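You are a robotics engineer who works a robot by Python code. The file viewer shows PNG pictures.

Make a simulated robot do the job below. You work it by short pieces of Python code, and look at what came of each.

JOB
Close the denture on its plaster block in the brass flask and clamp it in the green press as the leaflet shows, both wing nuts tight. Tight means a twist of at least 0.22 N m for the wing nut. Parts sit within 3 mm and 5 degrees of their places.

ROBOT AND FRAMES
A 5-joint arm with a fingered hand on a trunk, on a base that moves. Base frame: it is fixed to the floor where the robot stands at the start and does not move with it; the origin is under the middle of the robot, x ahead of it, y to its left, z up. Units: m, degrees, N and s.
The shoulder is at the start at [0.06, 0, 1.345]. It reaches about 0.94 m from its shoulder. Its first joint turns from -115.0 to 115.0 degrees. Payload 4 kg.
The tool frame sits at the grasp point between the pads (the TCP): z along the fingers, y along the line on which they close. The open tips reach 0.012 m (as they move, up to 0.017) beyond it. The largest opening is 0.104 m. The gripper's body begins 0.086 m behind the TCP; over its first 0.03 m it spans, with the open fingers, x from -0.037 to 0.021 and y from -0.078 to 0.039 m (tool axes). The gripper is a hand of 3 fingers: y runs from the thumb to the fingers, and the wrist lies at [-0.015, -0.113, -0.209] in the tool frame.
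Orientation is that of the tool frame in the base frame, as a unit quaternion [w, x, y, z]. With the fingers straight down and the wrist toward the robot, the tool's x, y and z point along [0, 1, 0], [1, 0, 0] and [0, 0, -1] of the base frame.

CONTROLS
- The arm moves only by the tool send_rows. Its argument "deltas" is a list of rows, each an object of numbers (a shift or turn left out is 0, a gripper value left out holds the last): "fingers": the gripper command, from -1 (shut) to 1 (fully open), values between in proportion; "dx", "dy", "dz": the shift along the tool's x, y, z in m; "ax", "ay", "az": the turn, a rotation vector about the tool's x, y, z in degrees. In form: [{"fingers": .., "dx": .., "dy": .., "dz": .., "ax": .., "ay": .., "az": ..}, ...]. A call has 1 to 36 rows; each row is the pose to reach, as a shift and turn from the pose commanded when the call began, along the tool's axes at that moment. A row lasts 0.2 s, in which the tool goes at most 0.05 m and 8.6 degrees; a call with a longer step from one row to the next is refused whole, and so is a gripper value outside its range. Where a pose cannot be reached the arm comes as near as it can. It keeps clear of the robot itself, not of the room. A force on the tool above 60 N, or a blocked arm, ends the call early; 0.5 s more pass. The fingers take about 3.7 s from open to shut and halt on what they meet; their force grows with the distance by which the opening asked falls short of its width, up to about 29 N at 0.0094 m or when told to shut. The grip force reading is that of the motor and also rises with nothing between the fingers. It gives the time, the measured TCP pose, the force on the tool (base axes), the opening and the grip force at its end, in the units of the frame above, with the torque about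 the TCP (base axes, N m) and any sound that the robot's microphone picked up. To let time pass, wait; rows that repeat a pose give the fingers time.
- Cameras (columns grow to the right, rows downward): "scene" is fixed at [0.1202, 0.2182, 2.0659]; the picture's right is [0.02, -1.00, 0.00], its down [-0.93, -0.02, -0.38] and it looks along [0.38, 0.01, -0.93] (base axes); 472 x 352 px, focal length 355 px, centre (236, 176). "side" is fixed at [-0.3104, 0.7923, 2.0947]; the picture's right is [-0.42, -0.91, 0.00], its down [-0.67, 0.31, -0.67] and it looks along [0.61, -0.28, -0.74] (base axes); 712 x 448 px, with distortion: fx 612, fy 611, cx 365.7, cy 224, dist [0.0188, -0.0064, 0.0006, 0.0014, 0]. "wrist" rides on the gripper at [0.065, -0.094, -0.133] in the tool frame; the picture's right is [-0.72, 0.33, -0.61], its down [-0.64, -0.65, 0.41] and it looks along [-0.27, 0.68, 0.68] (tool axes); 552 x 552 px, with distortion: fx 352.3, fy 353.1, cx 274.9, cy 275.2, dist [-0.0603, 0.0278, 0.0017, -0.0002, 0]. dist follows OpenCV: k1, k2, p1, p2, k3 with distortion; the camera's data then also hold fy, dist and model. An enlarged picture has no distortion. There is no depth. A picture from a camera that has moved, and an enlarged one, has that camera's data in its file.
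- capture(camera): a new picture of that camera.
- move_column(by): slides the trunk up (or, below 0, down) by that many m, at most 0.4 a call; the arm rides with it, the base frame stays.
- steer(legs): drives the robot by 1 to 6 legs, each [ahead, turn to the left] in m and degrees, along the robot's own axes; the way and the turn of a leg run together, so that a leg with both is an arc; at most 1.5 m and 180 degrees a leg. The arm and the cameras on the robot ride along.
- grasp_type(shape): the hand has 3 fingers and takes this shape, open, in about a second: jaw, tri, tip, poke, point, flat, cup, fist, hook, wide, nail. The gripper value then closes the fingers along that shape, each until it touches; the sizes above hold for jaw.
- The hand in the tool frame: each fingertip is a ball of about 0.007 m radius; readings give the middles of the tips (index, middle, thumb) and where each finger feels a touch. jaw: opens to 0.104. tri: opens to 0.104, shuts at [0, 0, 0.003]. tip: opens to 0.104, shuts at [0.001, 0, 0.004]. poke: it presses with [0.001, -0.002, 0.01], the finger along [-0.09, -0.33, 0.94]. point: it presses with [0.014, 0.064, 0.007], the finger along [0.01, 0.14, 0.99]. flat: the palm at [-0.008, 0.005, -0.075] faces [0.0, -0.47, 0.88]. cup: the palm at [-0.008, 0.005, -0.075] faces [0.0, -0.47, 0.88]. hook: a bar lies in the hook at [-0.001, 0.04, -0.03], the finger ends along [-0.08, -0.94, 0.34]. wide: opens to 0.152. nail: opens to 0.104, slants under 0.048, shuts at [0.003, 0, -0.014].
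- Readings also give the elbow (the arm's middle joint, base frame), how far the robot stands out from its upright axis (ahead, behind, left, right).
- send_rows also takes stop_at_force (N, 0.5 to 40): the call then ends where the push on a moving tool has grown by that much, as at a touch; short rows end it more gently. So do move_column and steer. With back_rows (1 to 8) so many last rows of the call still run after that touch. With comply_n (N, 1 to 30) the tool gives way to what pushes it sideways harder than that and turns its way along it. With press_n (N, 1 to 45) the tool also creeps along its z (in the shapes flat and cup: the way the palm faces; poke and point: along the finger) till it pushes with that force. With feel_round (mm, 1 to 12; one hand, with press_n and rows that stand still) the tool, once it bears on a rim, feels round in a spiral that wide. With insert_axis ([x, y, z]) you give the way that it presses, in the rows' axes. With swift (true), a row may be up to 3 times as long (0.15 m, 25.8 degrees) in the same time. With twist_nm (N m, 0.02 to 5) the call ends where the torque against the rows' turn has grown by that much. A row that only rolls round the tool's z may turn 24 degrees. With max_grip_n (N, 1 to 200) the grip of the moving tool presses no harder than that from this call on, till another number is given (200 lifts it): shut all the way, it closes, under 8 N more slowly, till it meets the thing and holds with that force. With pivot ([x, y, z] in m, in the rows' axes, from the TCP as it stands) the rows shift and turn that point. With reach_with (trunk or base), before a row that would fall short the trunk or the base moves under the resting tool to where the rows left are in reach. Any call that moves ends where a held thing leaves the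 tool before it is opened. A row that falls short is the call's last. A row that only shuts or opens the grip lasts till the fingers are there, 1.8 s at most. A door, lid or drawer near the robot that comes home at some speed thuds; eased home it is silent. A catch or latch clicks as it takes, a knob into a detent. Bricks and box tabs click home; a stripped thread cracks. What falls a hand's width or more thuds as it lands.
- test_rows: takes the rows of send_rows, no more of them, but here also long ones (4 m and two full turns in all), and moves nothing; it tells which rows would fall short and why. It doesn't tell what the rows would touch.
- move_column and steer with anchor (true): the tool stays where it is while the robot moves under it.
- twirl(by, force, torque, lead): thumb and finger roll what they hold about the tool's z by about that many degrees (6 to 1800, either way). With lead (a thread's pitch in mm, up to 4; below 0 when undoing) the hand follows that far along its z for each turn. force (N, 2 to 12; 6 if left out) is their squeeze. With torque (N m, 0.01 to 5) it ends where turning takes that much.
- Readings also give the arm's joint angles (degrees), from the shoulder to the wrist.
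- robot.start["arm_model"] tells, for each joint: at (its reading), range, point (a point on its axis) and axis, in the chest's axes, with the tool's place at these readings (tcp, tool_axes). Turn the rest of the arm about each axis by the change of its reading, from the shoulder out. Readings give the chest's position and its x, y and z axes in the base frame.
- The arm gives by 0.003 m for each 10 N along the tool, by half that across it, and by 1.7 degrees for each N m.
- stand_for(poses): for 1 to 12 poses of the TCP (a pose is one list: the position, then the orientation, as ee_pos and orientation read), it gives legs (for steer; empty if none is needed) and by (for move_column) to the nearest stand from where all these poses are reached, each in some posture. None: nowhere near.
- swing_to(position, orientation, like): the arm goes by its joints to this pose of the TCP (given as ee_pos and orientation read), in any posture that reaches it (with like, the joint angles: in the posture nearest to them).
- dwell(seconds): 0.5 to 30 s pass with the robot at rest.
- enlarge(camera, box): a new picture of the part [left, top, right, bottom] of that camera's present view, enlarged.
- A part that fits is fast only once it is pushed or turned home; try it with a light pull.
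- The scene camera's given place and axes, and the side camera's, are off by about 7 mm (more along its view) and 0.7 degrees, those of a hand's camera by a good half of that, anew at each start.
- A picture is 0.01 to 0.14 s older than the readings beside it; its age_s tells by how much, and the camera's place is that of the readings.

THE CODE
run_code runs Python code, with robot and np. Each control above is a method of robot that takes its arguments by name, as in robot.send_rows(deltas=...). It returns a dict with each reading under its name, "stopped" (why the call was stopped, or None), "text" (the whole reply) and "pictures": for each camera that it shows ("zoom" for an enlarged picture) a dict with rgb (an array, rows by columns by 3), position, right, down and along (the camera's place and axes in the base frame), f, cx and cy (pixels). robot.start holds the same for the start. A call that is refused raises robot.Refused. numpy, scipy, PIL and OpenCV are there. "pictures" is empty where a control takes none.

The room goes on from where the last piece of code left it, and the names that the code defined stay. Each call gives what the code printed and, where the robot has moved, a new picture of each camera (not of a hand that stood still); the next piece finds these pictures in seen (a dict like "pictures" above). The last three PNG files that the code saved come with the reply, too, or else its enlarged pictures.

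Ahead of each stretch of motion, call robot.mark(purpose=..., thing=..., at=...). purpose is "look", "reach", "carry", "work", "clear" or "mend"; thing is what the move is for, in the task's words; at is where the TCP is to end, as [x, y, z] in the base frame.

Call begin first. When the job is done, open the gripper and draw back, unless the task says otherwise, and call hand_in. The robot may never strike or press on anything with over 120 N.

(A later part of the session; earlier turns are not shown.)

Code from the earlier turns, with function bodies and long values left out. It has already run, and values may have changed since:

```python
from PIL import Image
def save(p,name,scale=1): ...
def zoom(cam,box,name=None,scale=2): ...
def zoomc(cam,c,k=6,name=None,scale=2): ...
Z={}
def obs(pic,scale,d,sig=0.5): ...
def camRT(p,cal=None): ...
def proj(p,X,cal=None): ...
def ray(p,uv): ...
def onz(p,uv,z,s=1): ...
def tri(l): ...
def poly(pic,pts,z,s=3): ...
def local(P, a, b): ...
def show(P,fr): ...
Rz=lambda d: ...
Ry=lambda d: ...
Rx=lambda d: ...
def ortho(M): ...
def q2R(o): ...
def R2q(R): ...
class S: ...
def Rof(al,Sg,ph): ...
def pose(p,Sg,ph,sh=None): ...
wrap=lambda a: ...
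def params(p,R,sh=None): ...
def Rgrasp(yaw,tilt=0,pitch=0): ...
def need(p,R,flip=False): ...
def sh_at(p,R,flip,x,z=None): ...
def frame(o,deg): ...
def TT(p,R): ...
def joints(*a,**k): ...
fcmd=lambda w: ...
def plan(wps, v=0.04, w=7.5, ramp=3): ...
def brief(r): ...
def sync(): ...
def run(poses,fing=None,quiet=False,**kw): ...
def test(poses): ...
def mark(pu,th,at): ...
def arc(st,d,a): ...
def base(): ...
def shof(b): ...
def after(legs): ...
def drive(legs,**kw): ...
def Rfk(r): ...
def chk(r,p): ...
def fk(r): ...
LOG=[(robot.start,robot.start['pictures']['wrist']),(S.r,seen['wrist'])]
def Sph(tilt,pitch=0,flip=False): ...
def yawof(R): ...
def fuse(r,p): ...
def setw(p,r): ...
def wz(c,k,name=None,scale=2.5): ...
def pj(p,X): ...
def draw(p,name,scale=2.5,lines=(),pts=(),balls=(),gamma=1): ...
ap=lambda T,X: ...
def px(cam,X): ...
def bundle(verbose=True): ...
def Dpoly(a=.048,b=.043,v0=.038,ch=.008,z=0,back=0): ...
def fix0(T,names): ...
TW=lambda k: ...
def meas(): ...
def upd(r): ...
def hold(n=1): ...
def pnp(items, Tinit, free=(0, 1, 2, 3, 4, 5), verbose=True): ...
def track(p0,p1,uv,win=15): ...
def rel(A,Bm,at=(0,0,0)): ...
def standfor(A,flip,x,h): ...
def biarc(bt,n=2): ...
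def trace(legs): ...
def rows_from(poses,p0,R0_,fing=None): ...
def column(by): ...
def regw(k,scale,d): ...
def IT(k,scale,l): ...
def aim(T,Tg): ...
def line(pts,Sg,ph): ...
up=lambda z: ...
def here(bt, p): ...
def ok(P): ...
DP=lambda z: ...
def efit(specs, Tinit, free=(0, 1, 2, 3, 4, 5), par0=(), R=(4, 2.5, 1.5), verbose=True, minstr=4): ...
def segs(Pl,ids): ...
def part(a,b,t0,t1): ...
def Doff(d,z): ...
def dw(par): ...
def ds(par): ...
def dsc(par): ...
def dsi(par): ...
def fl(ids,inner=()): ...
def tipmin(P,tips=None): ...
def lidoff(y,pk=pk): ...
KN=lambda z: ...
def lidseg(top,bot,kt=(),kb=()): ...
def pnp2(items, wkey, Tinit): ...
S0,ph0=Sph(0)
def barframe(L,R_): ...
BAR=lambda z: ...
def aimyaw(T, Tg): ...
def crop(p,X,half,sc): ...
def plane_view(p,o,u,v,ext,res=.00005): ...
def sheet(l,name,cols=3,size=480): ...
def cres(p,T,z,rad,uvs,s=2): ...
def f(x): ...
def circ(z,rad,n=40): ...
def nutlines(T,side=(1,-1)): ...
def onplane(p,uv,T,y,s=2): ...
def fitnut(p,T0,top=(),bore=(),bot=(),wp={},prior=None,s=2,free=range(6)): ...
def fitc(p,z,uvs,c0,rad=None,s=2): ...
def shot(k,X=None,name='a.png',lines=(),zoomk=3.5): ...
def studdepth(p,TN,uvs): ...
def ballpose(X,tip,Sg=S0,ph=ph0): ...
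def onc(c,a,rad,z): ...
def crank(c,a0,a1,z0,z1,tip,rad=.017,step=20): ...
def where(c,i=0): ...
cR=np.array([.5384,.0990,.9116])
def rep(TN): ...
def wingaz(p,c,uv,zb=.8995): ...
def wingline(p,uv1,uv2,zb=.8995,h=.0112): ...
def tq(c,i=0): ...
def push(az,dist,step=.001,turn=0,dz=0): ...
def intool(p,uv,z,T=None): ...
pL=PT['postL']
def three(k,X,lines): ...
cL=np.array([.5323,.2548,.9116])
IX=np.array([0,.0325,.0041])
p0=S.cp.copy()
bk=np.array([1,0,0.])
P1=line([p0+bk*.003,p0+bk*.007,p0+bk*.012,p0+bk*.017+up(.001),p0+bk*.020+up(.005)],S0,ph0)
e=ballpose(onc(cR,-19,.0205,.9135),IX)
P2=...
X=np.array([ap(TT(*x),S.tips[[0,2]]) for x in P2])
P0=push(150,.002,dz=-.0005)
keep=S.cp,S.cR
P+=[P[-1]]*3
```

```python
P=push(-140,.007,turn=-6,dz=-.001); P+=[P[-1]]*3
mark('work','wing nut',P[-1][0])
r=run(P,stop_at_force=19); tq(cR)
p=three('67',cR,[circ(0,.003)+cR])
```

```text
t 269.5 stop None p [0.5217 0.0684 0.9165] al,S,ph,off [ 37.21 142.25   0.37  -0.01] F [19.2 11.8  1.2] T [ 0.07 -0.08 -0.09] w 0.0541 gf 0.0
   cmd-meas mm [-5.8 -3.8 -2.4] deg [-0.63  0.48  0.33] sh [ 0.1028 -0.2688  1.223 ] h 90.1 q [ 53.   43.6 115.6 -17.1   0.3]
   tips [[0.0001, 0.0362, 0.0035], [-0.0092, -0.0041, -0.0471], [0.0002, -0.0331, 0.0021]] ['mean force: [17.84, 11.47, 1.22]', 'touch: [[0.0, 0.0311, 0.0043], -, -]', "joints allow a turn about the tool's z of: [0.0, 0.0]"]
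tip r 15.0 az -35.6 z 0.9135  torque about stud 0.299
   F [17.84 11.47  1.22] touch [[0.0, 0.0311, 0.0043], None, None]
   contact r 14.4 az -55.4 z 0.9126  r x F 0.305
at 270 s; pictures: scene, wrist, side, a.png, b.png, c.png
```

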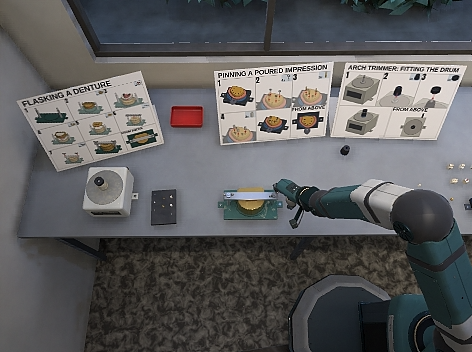

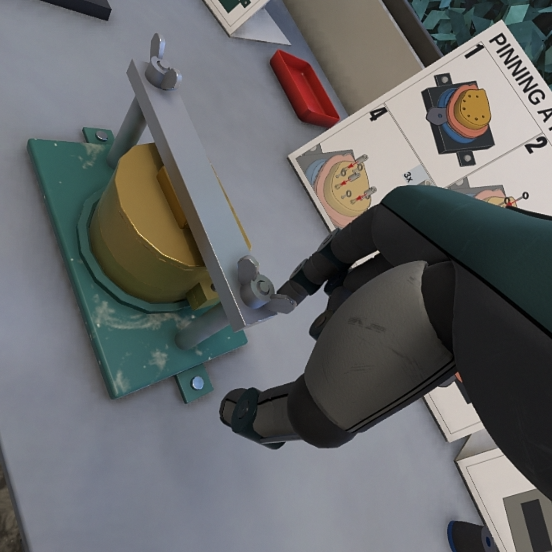

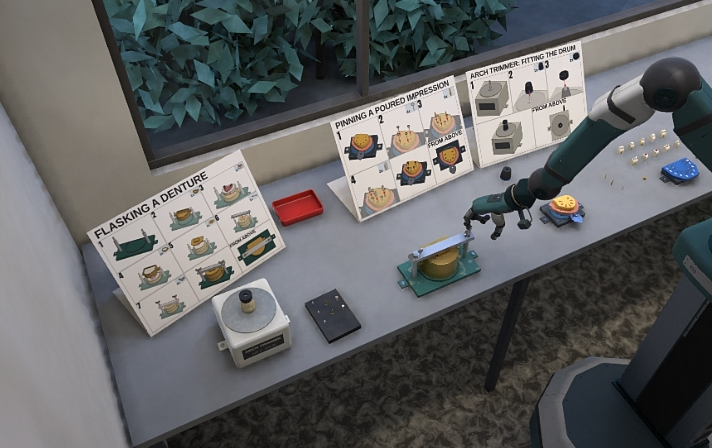

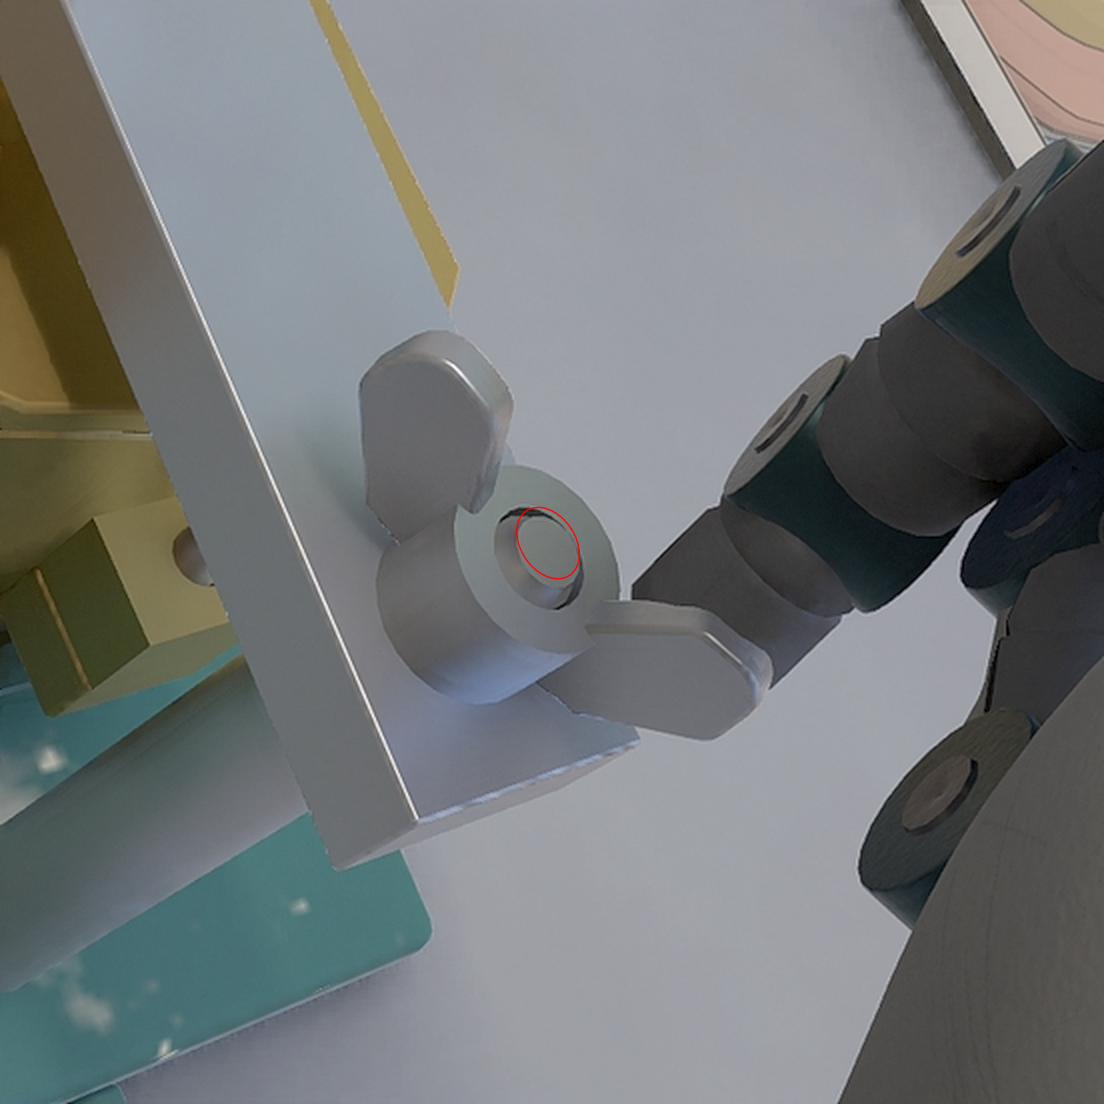

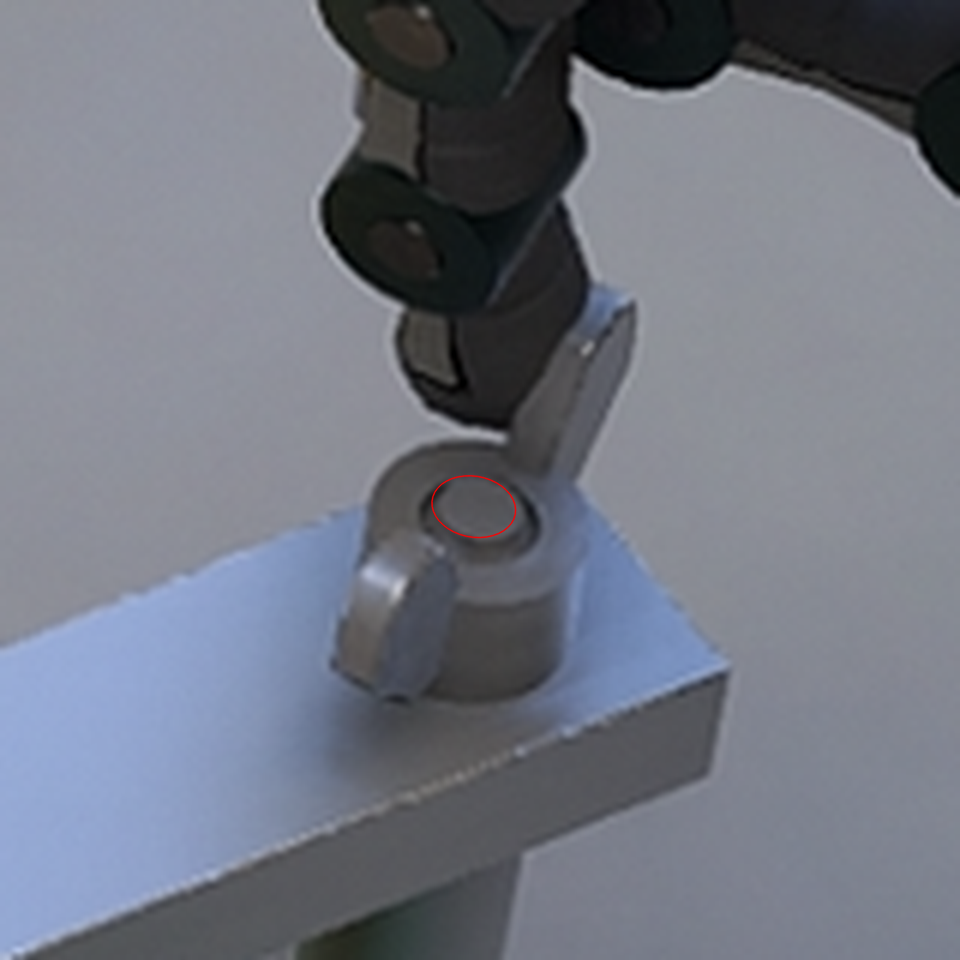

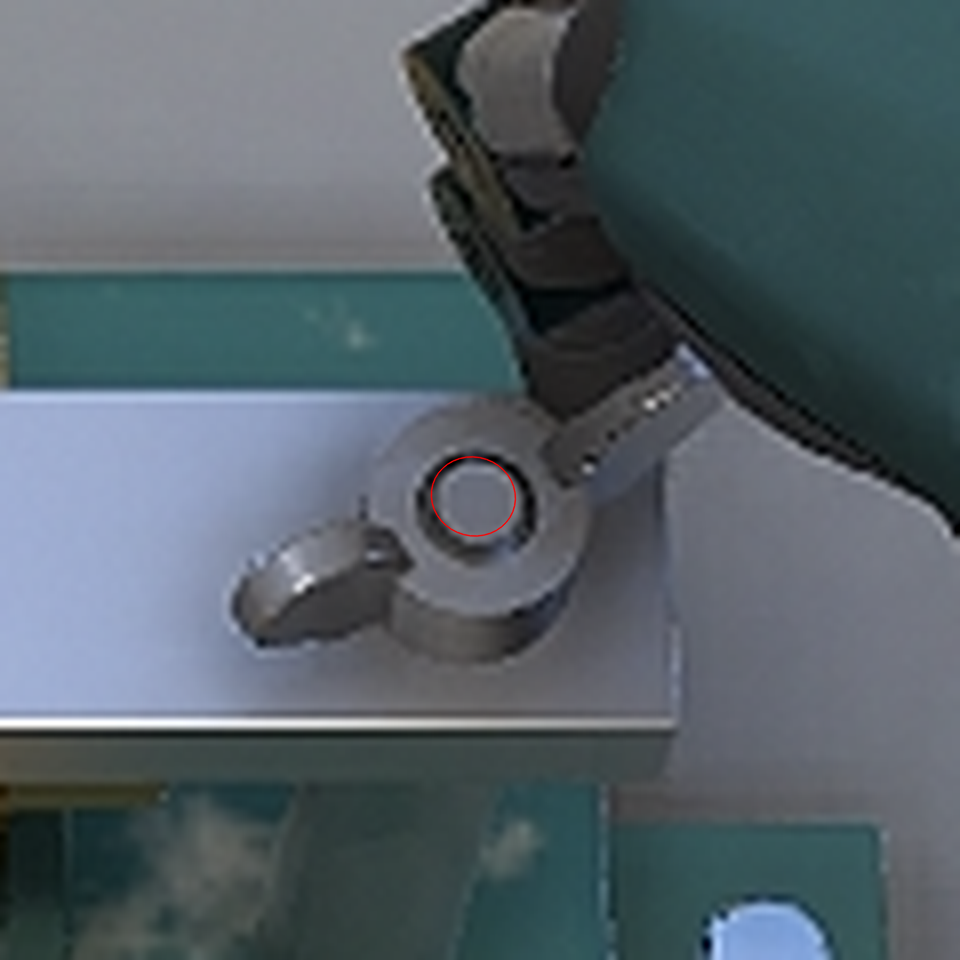

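```python
P=push(-148,.003,turn=-3); P+=[P[-1]]*2
mark('work','wing nut',P[-1][0])
r=run(P,stop_at_force=9); tq(cR)
p0=S.cp.copy(); bk=Rz(33)@[1,0,0]
d=.016 if not r['stopped'] else .009
P1=line([p0+bk*d*.2,p0+bk*d*.5,p0+bk*d*.8+up(.001),p0+bk*d+up(.003),p0+bk*(d+.003)+up(.008)],S0,ph0)
keep=S.cp,S.cR; S.cp,S.cR=P1[-1]
P2=plan([(P1[-1][0]+[.002,0,.025],S0,ph0),([.53,.02,1.0],S0,ph0),([.52,-.10,1.03],S0,ph0)],v=.03)
S.cp,S.cR=keep
if ok(P1+P2):
    mark('clear','wing nut',P2[-1][0])
    r=run(P1+P2,[fcmd(.05)]*4+[1.]*(len(P2)+1))
Z['s68']=zoomc('side',px('side',np.array([.535,.177,.865])),6,'b.png',2)
Z['c68']=zoomc('scene',px('scene',np.array([.535,.177,.865])),6,'c.png',3)
Z['l68']=zoomc('side',[240,258],6,'a.png',2)
```

```text
t 270.7 stop None p [0.5211 0.0668 0.9167] al,S,ph,off [ 37.12 142.2    0.42  -0.02] F [24.1 13.8 -0.2] T [ 0.06 -0.1  -0.1 ] w 0.0534 gf 0.1
   cmd-meas mm [-7.8 -3.7 -2.6] deg [-0.68  0.49  0.55] sh [ 0.1033 -0.2685  1.223 ] h 90.1 q [ 53.   43.4 116.  -17.4   0.4]
   tips [[-0.0008, 0.0353, 0.0045], [-0.0092, -0.0041, -0.0471], [0.0002, -0.0331, 0.0021]] ['mean force: [23.16, 14.18, 0.4]', 'touch: [[0.0006, 0.0323, 0.0034], -, -]', "joints allow a turn about the tool's z of: [0.0, 0.0]"]
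tip r 16.3 az -45.4 z 0.9127  torque about stud 0.436
   F [23.16 14.18  0.4 ] touch [[0.0006, 0.0323, 0.0034], None, None]
   contact r 14.8 az -56.3 z 0.9137  r x F 0.401
15 rows [ 52.8445  17.4696 113.7189 -17.0129   0.0021   0.3362] [ 70.0526  44.0305 134.7607  -7.946    0.0021   0.4421] True
t 274.3 stop None p [ 0.5178 -0.1013  1.0319] al,S,ph,off [ 20.16 142.97  -0.08  -0.01] F [0.4 0.3 0.5] T [-0.02  0.01  0.02] w 0.1006 gf 0.1
   cmd-meas mm [ 2.2  1.3 -1.9] deg [ 0.04  0.05 -0.13] sh [ 0.1002 -0.2706  1.2243] h 90.1 q [ 70.   17.4 134.5  -9.   -0.1]
   tips [[-0.0001, 0.057, 0.0028], [-0.0092, -0.0041, -0.0471], [0.0005, -0.0596, 0.0019]] ["joints allow a turn about the tool's z of: [0.0, 0.0]"]
at 274 s; pictures: scene, wrist, side, b.png, c.png, a.png
```

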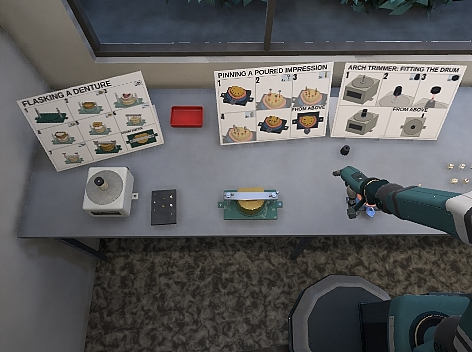

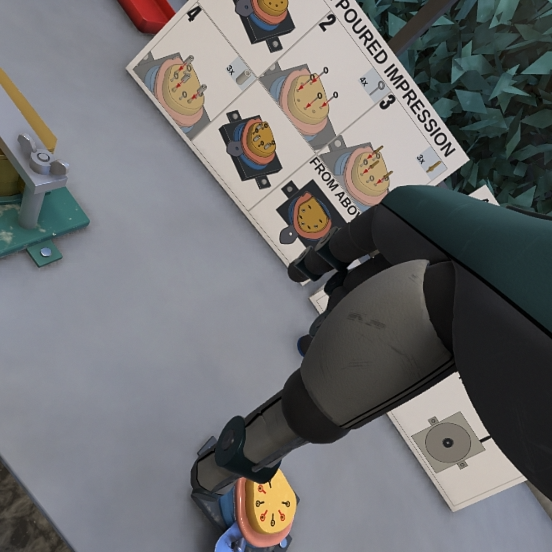

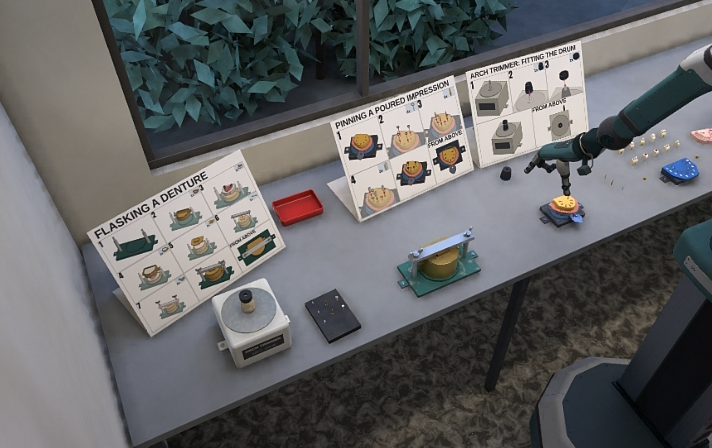

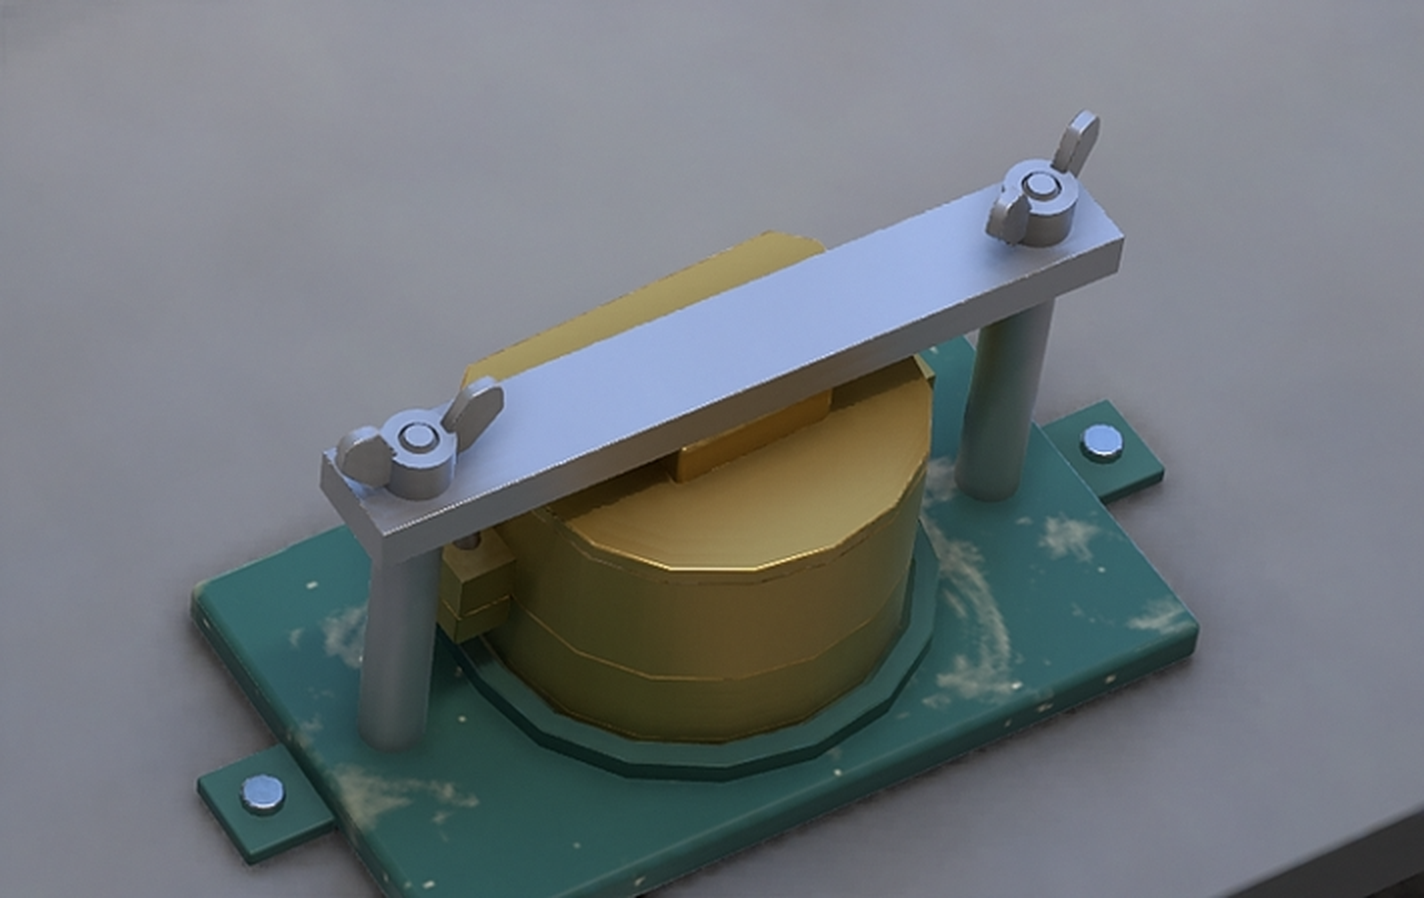

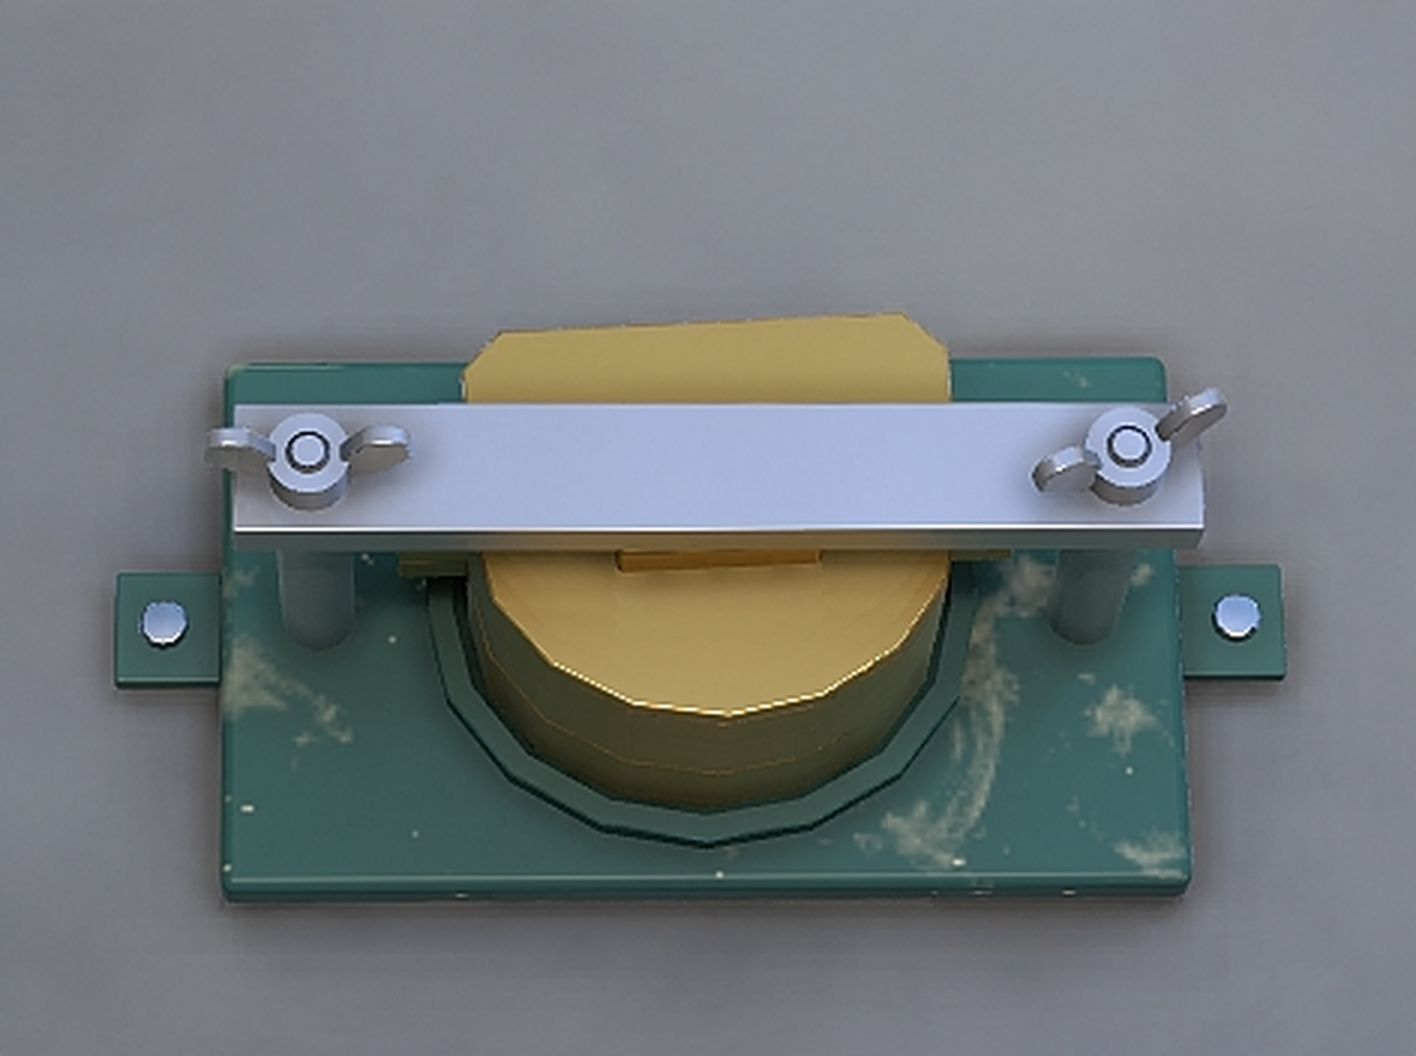

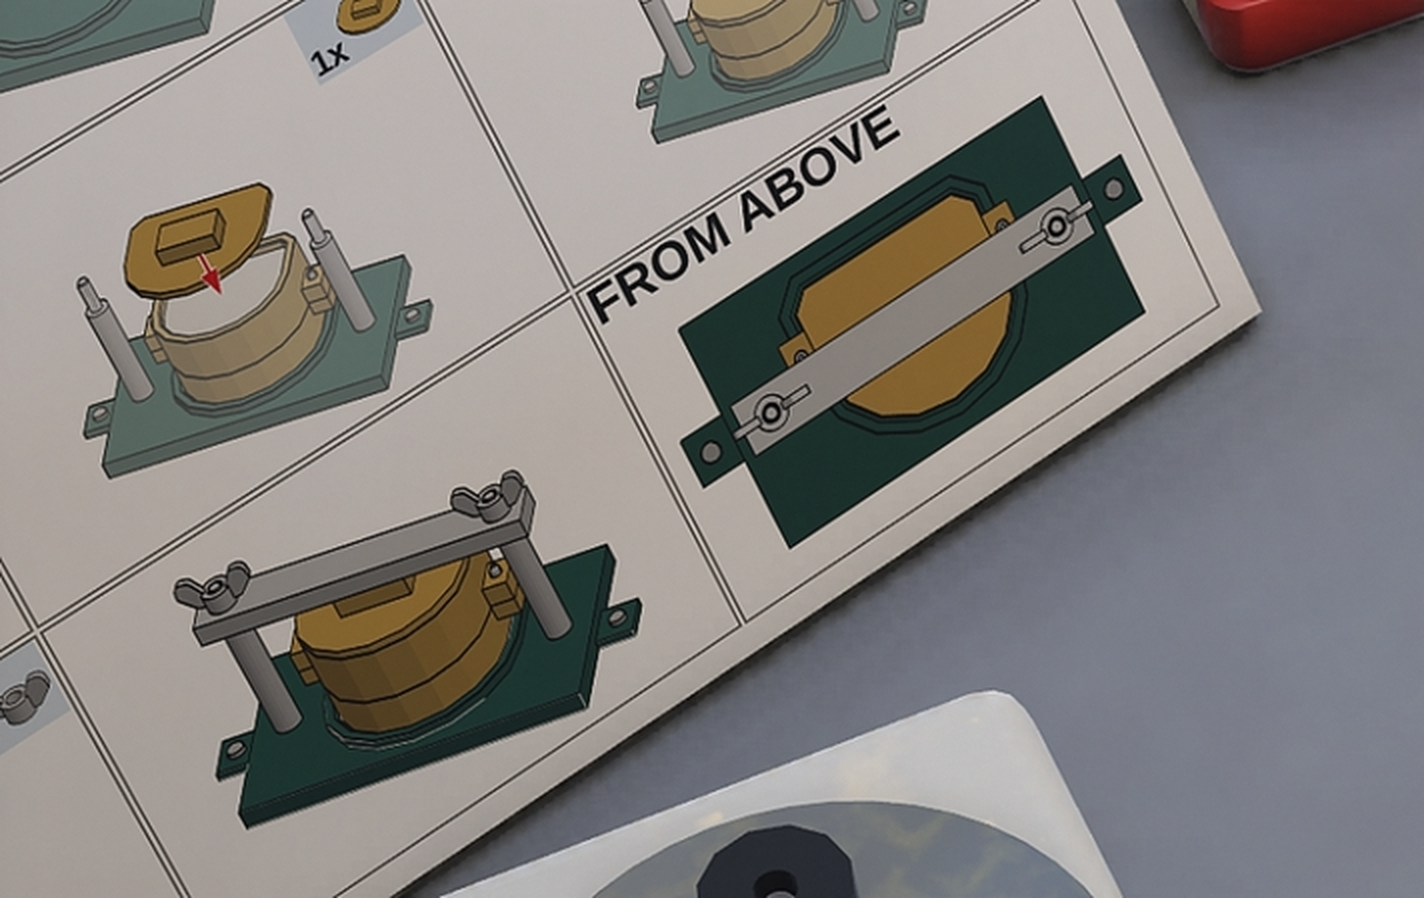

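```python
C,Sd=Z['c68'],Z['s68']
def t2(a,b): return tri([(C,np.array(a)/3),(Sd,np.array(b)/2)])
A=t2((499,333),(468,366)); B=t2((905,314),(768,232)); sL=t2((308,449),(418,435)); sR=t2((1129,444),(1041,183))
k1=t2((618,553),(680,449))
azf=lambda d:np.degrees(np.arctan2(d[1],d[0]))
print('lid back edge',A,B,'yaw vs press %.1f'%(azf(A-B)-azf(sL-sR)))
front=onz(C,(728,715),(A[2]+B[2])/2,3); u=(sL-sR)/np.linalg.norm(sL-sR); mid=(sL+sR)/2
print('sideways offset of lid mm %.1f'%((((A+B)/2+front)/2-mid)@u*1000))
print('bar corners',t2((235,527),(383,537)),t2((1204,527),(1122,238)),'studs',sL,sR)
ims=[]
for cam in ('side','scene'):
    a=robot.start['pictures'][cam]['rgb']; b=robot.capture(camera=cam)['pictures'][cam]['rgb']
    Image.fromarray(np.vstack([a,b])).resize((int(a.shape[1]*1.6),int(a.shape[0]*3.2)),Image.LANCZOS).save(cam+'_cmp.png')
print(sorted({l for r_,_ in LOG for l in r_['text'].split('\n') if 'sound' in l.lower() or 'crack' in l.lower() or 'thud' in l.lower() or 'click' in l.lower()}))
print('max force read',max(np.linalg.norm(r_['wrist_force']) for r_,_ in LOG))
```

```text
lid back edge [0.5708 0.2191 0.8755] [0.5781 0.139  0.8738] yaw vs press 3.2
sideways offset of lid mm -0.6
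bar corners [0.521  0.2683 0.8974] [0.5267 0.0832 0.898 ] studs [0.5325 0.2546 0.9112] [0.5381 0.0987 0.9116]
[]
max force read 27.77210831031739
at 274 s; pictures: side_cmp.png, scene_cmp.png
```

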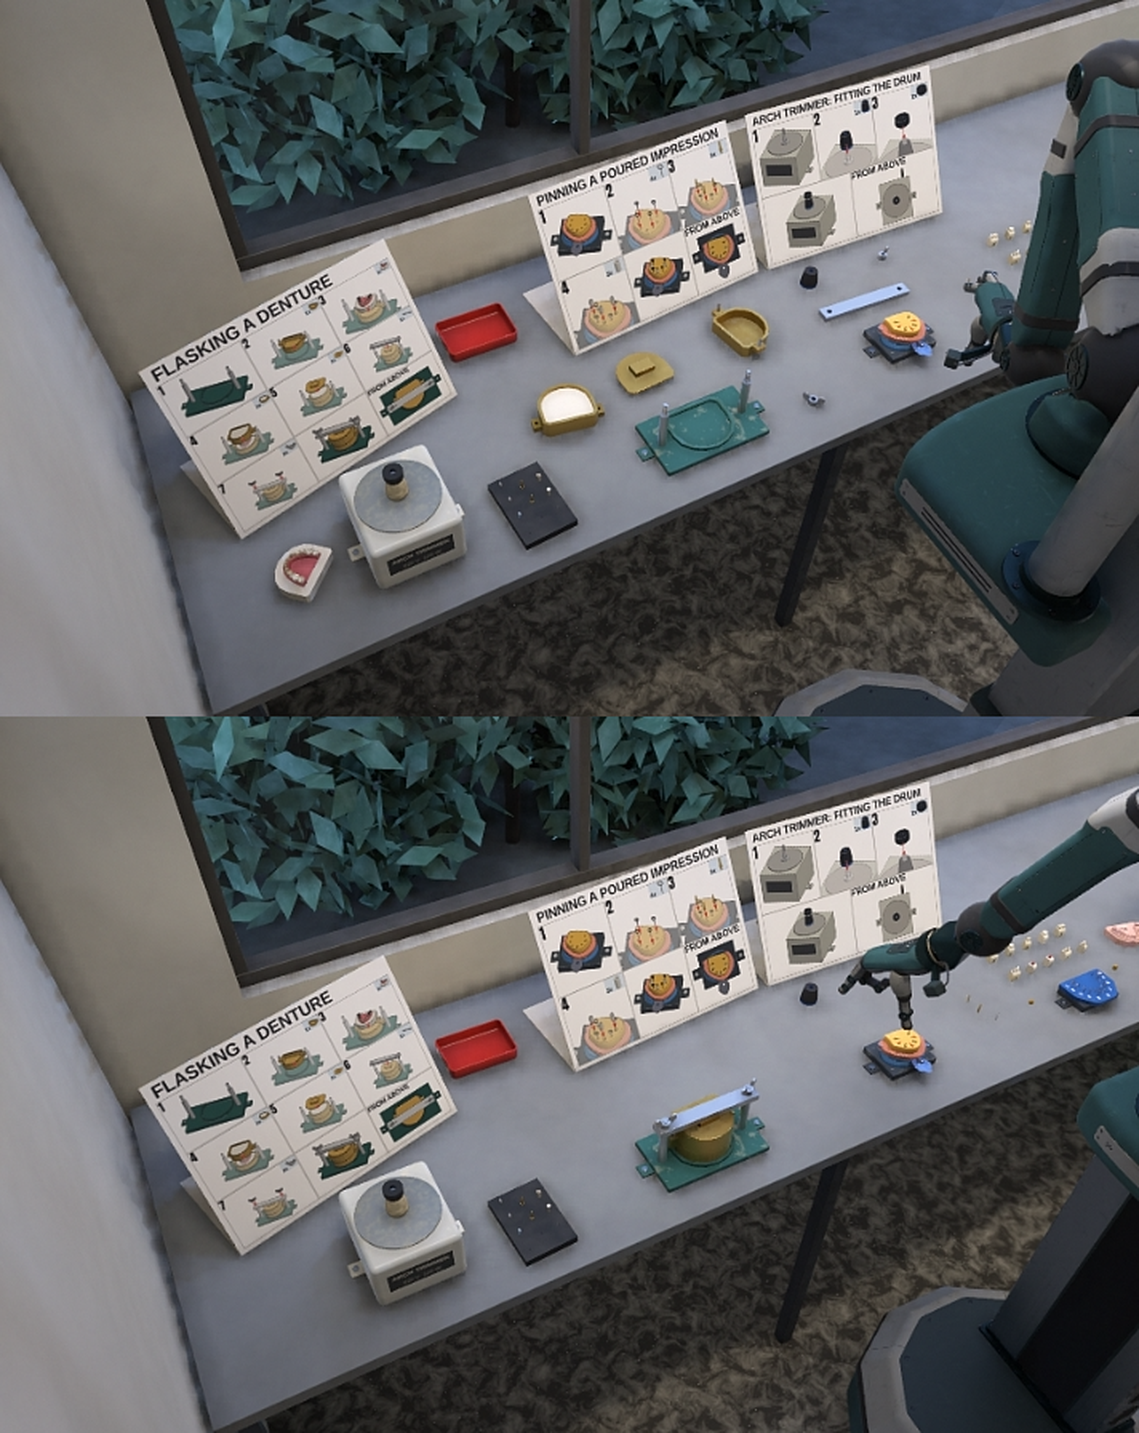

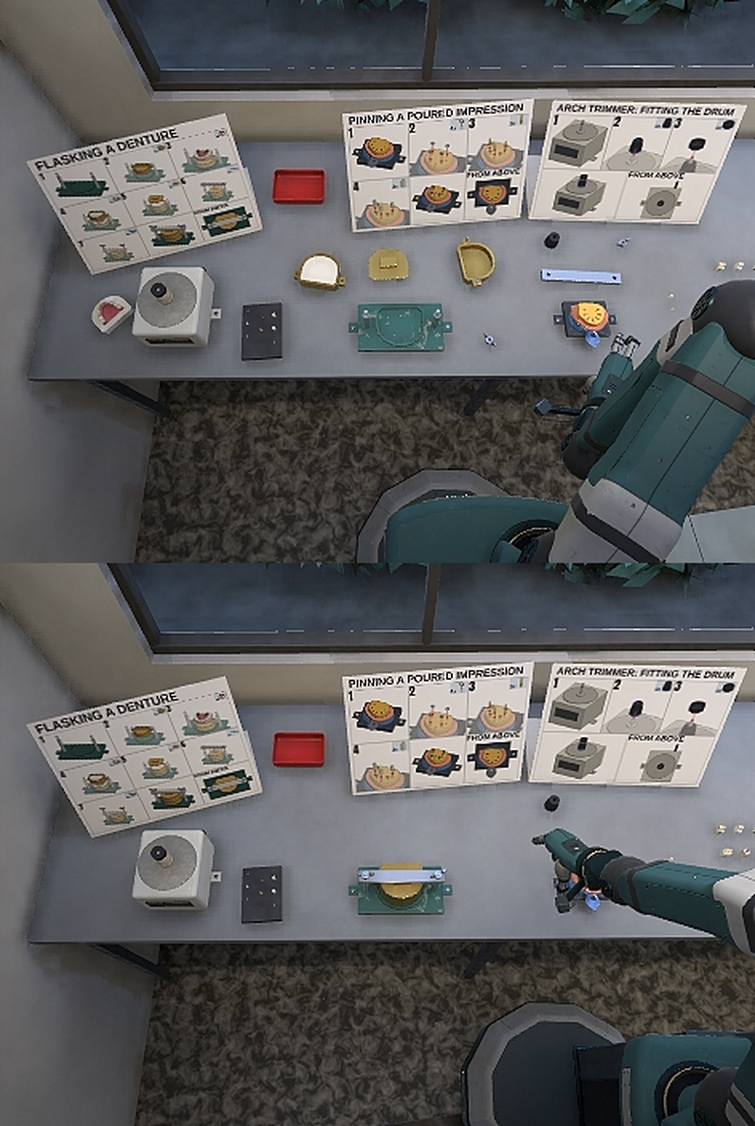

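Request:
hand_in()

```text
Handed in.
```

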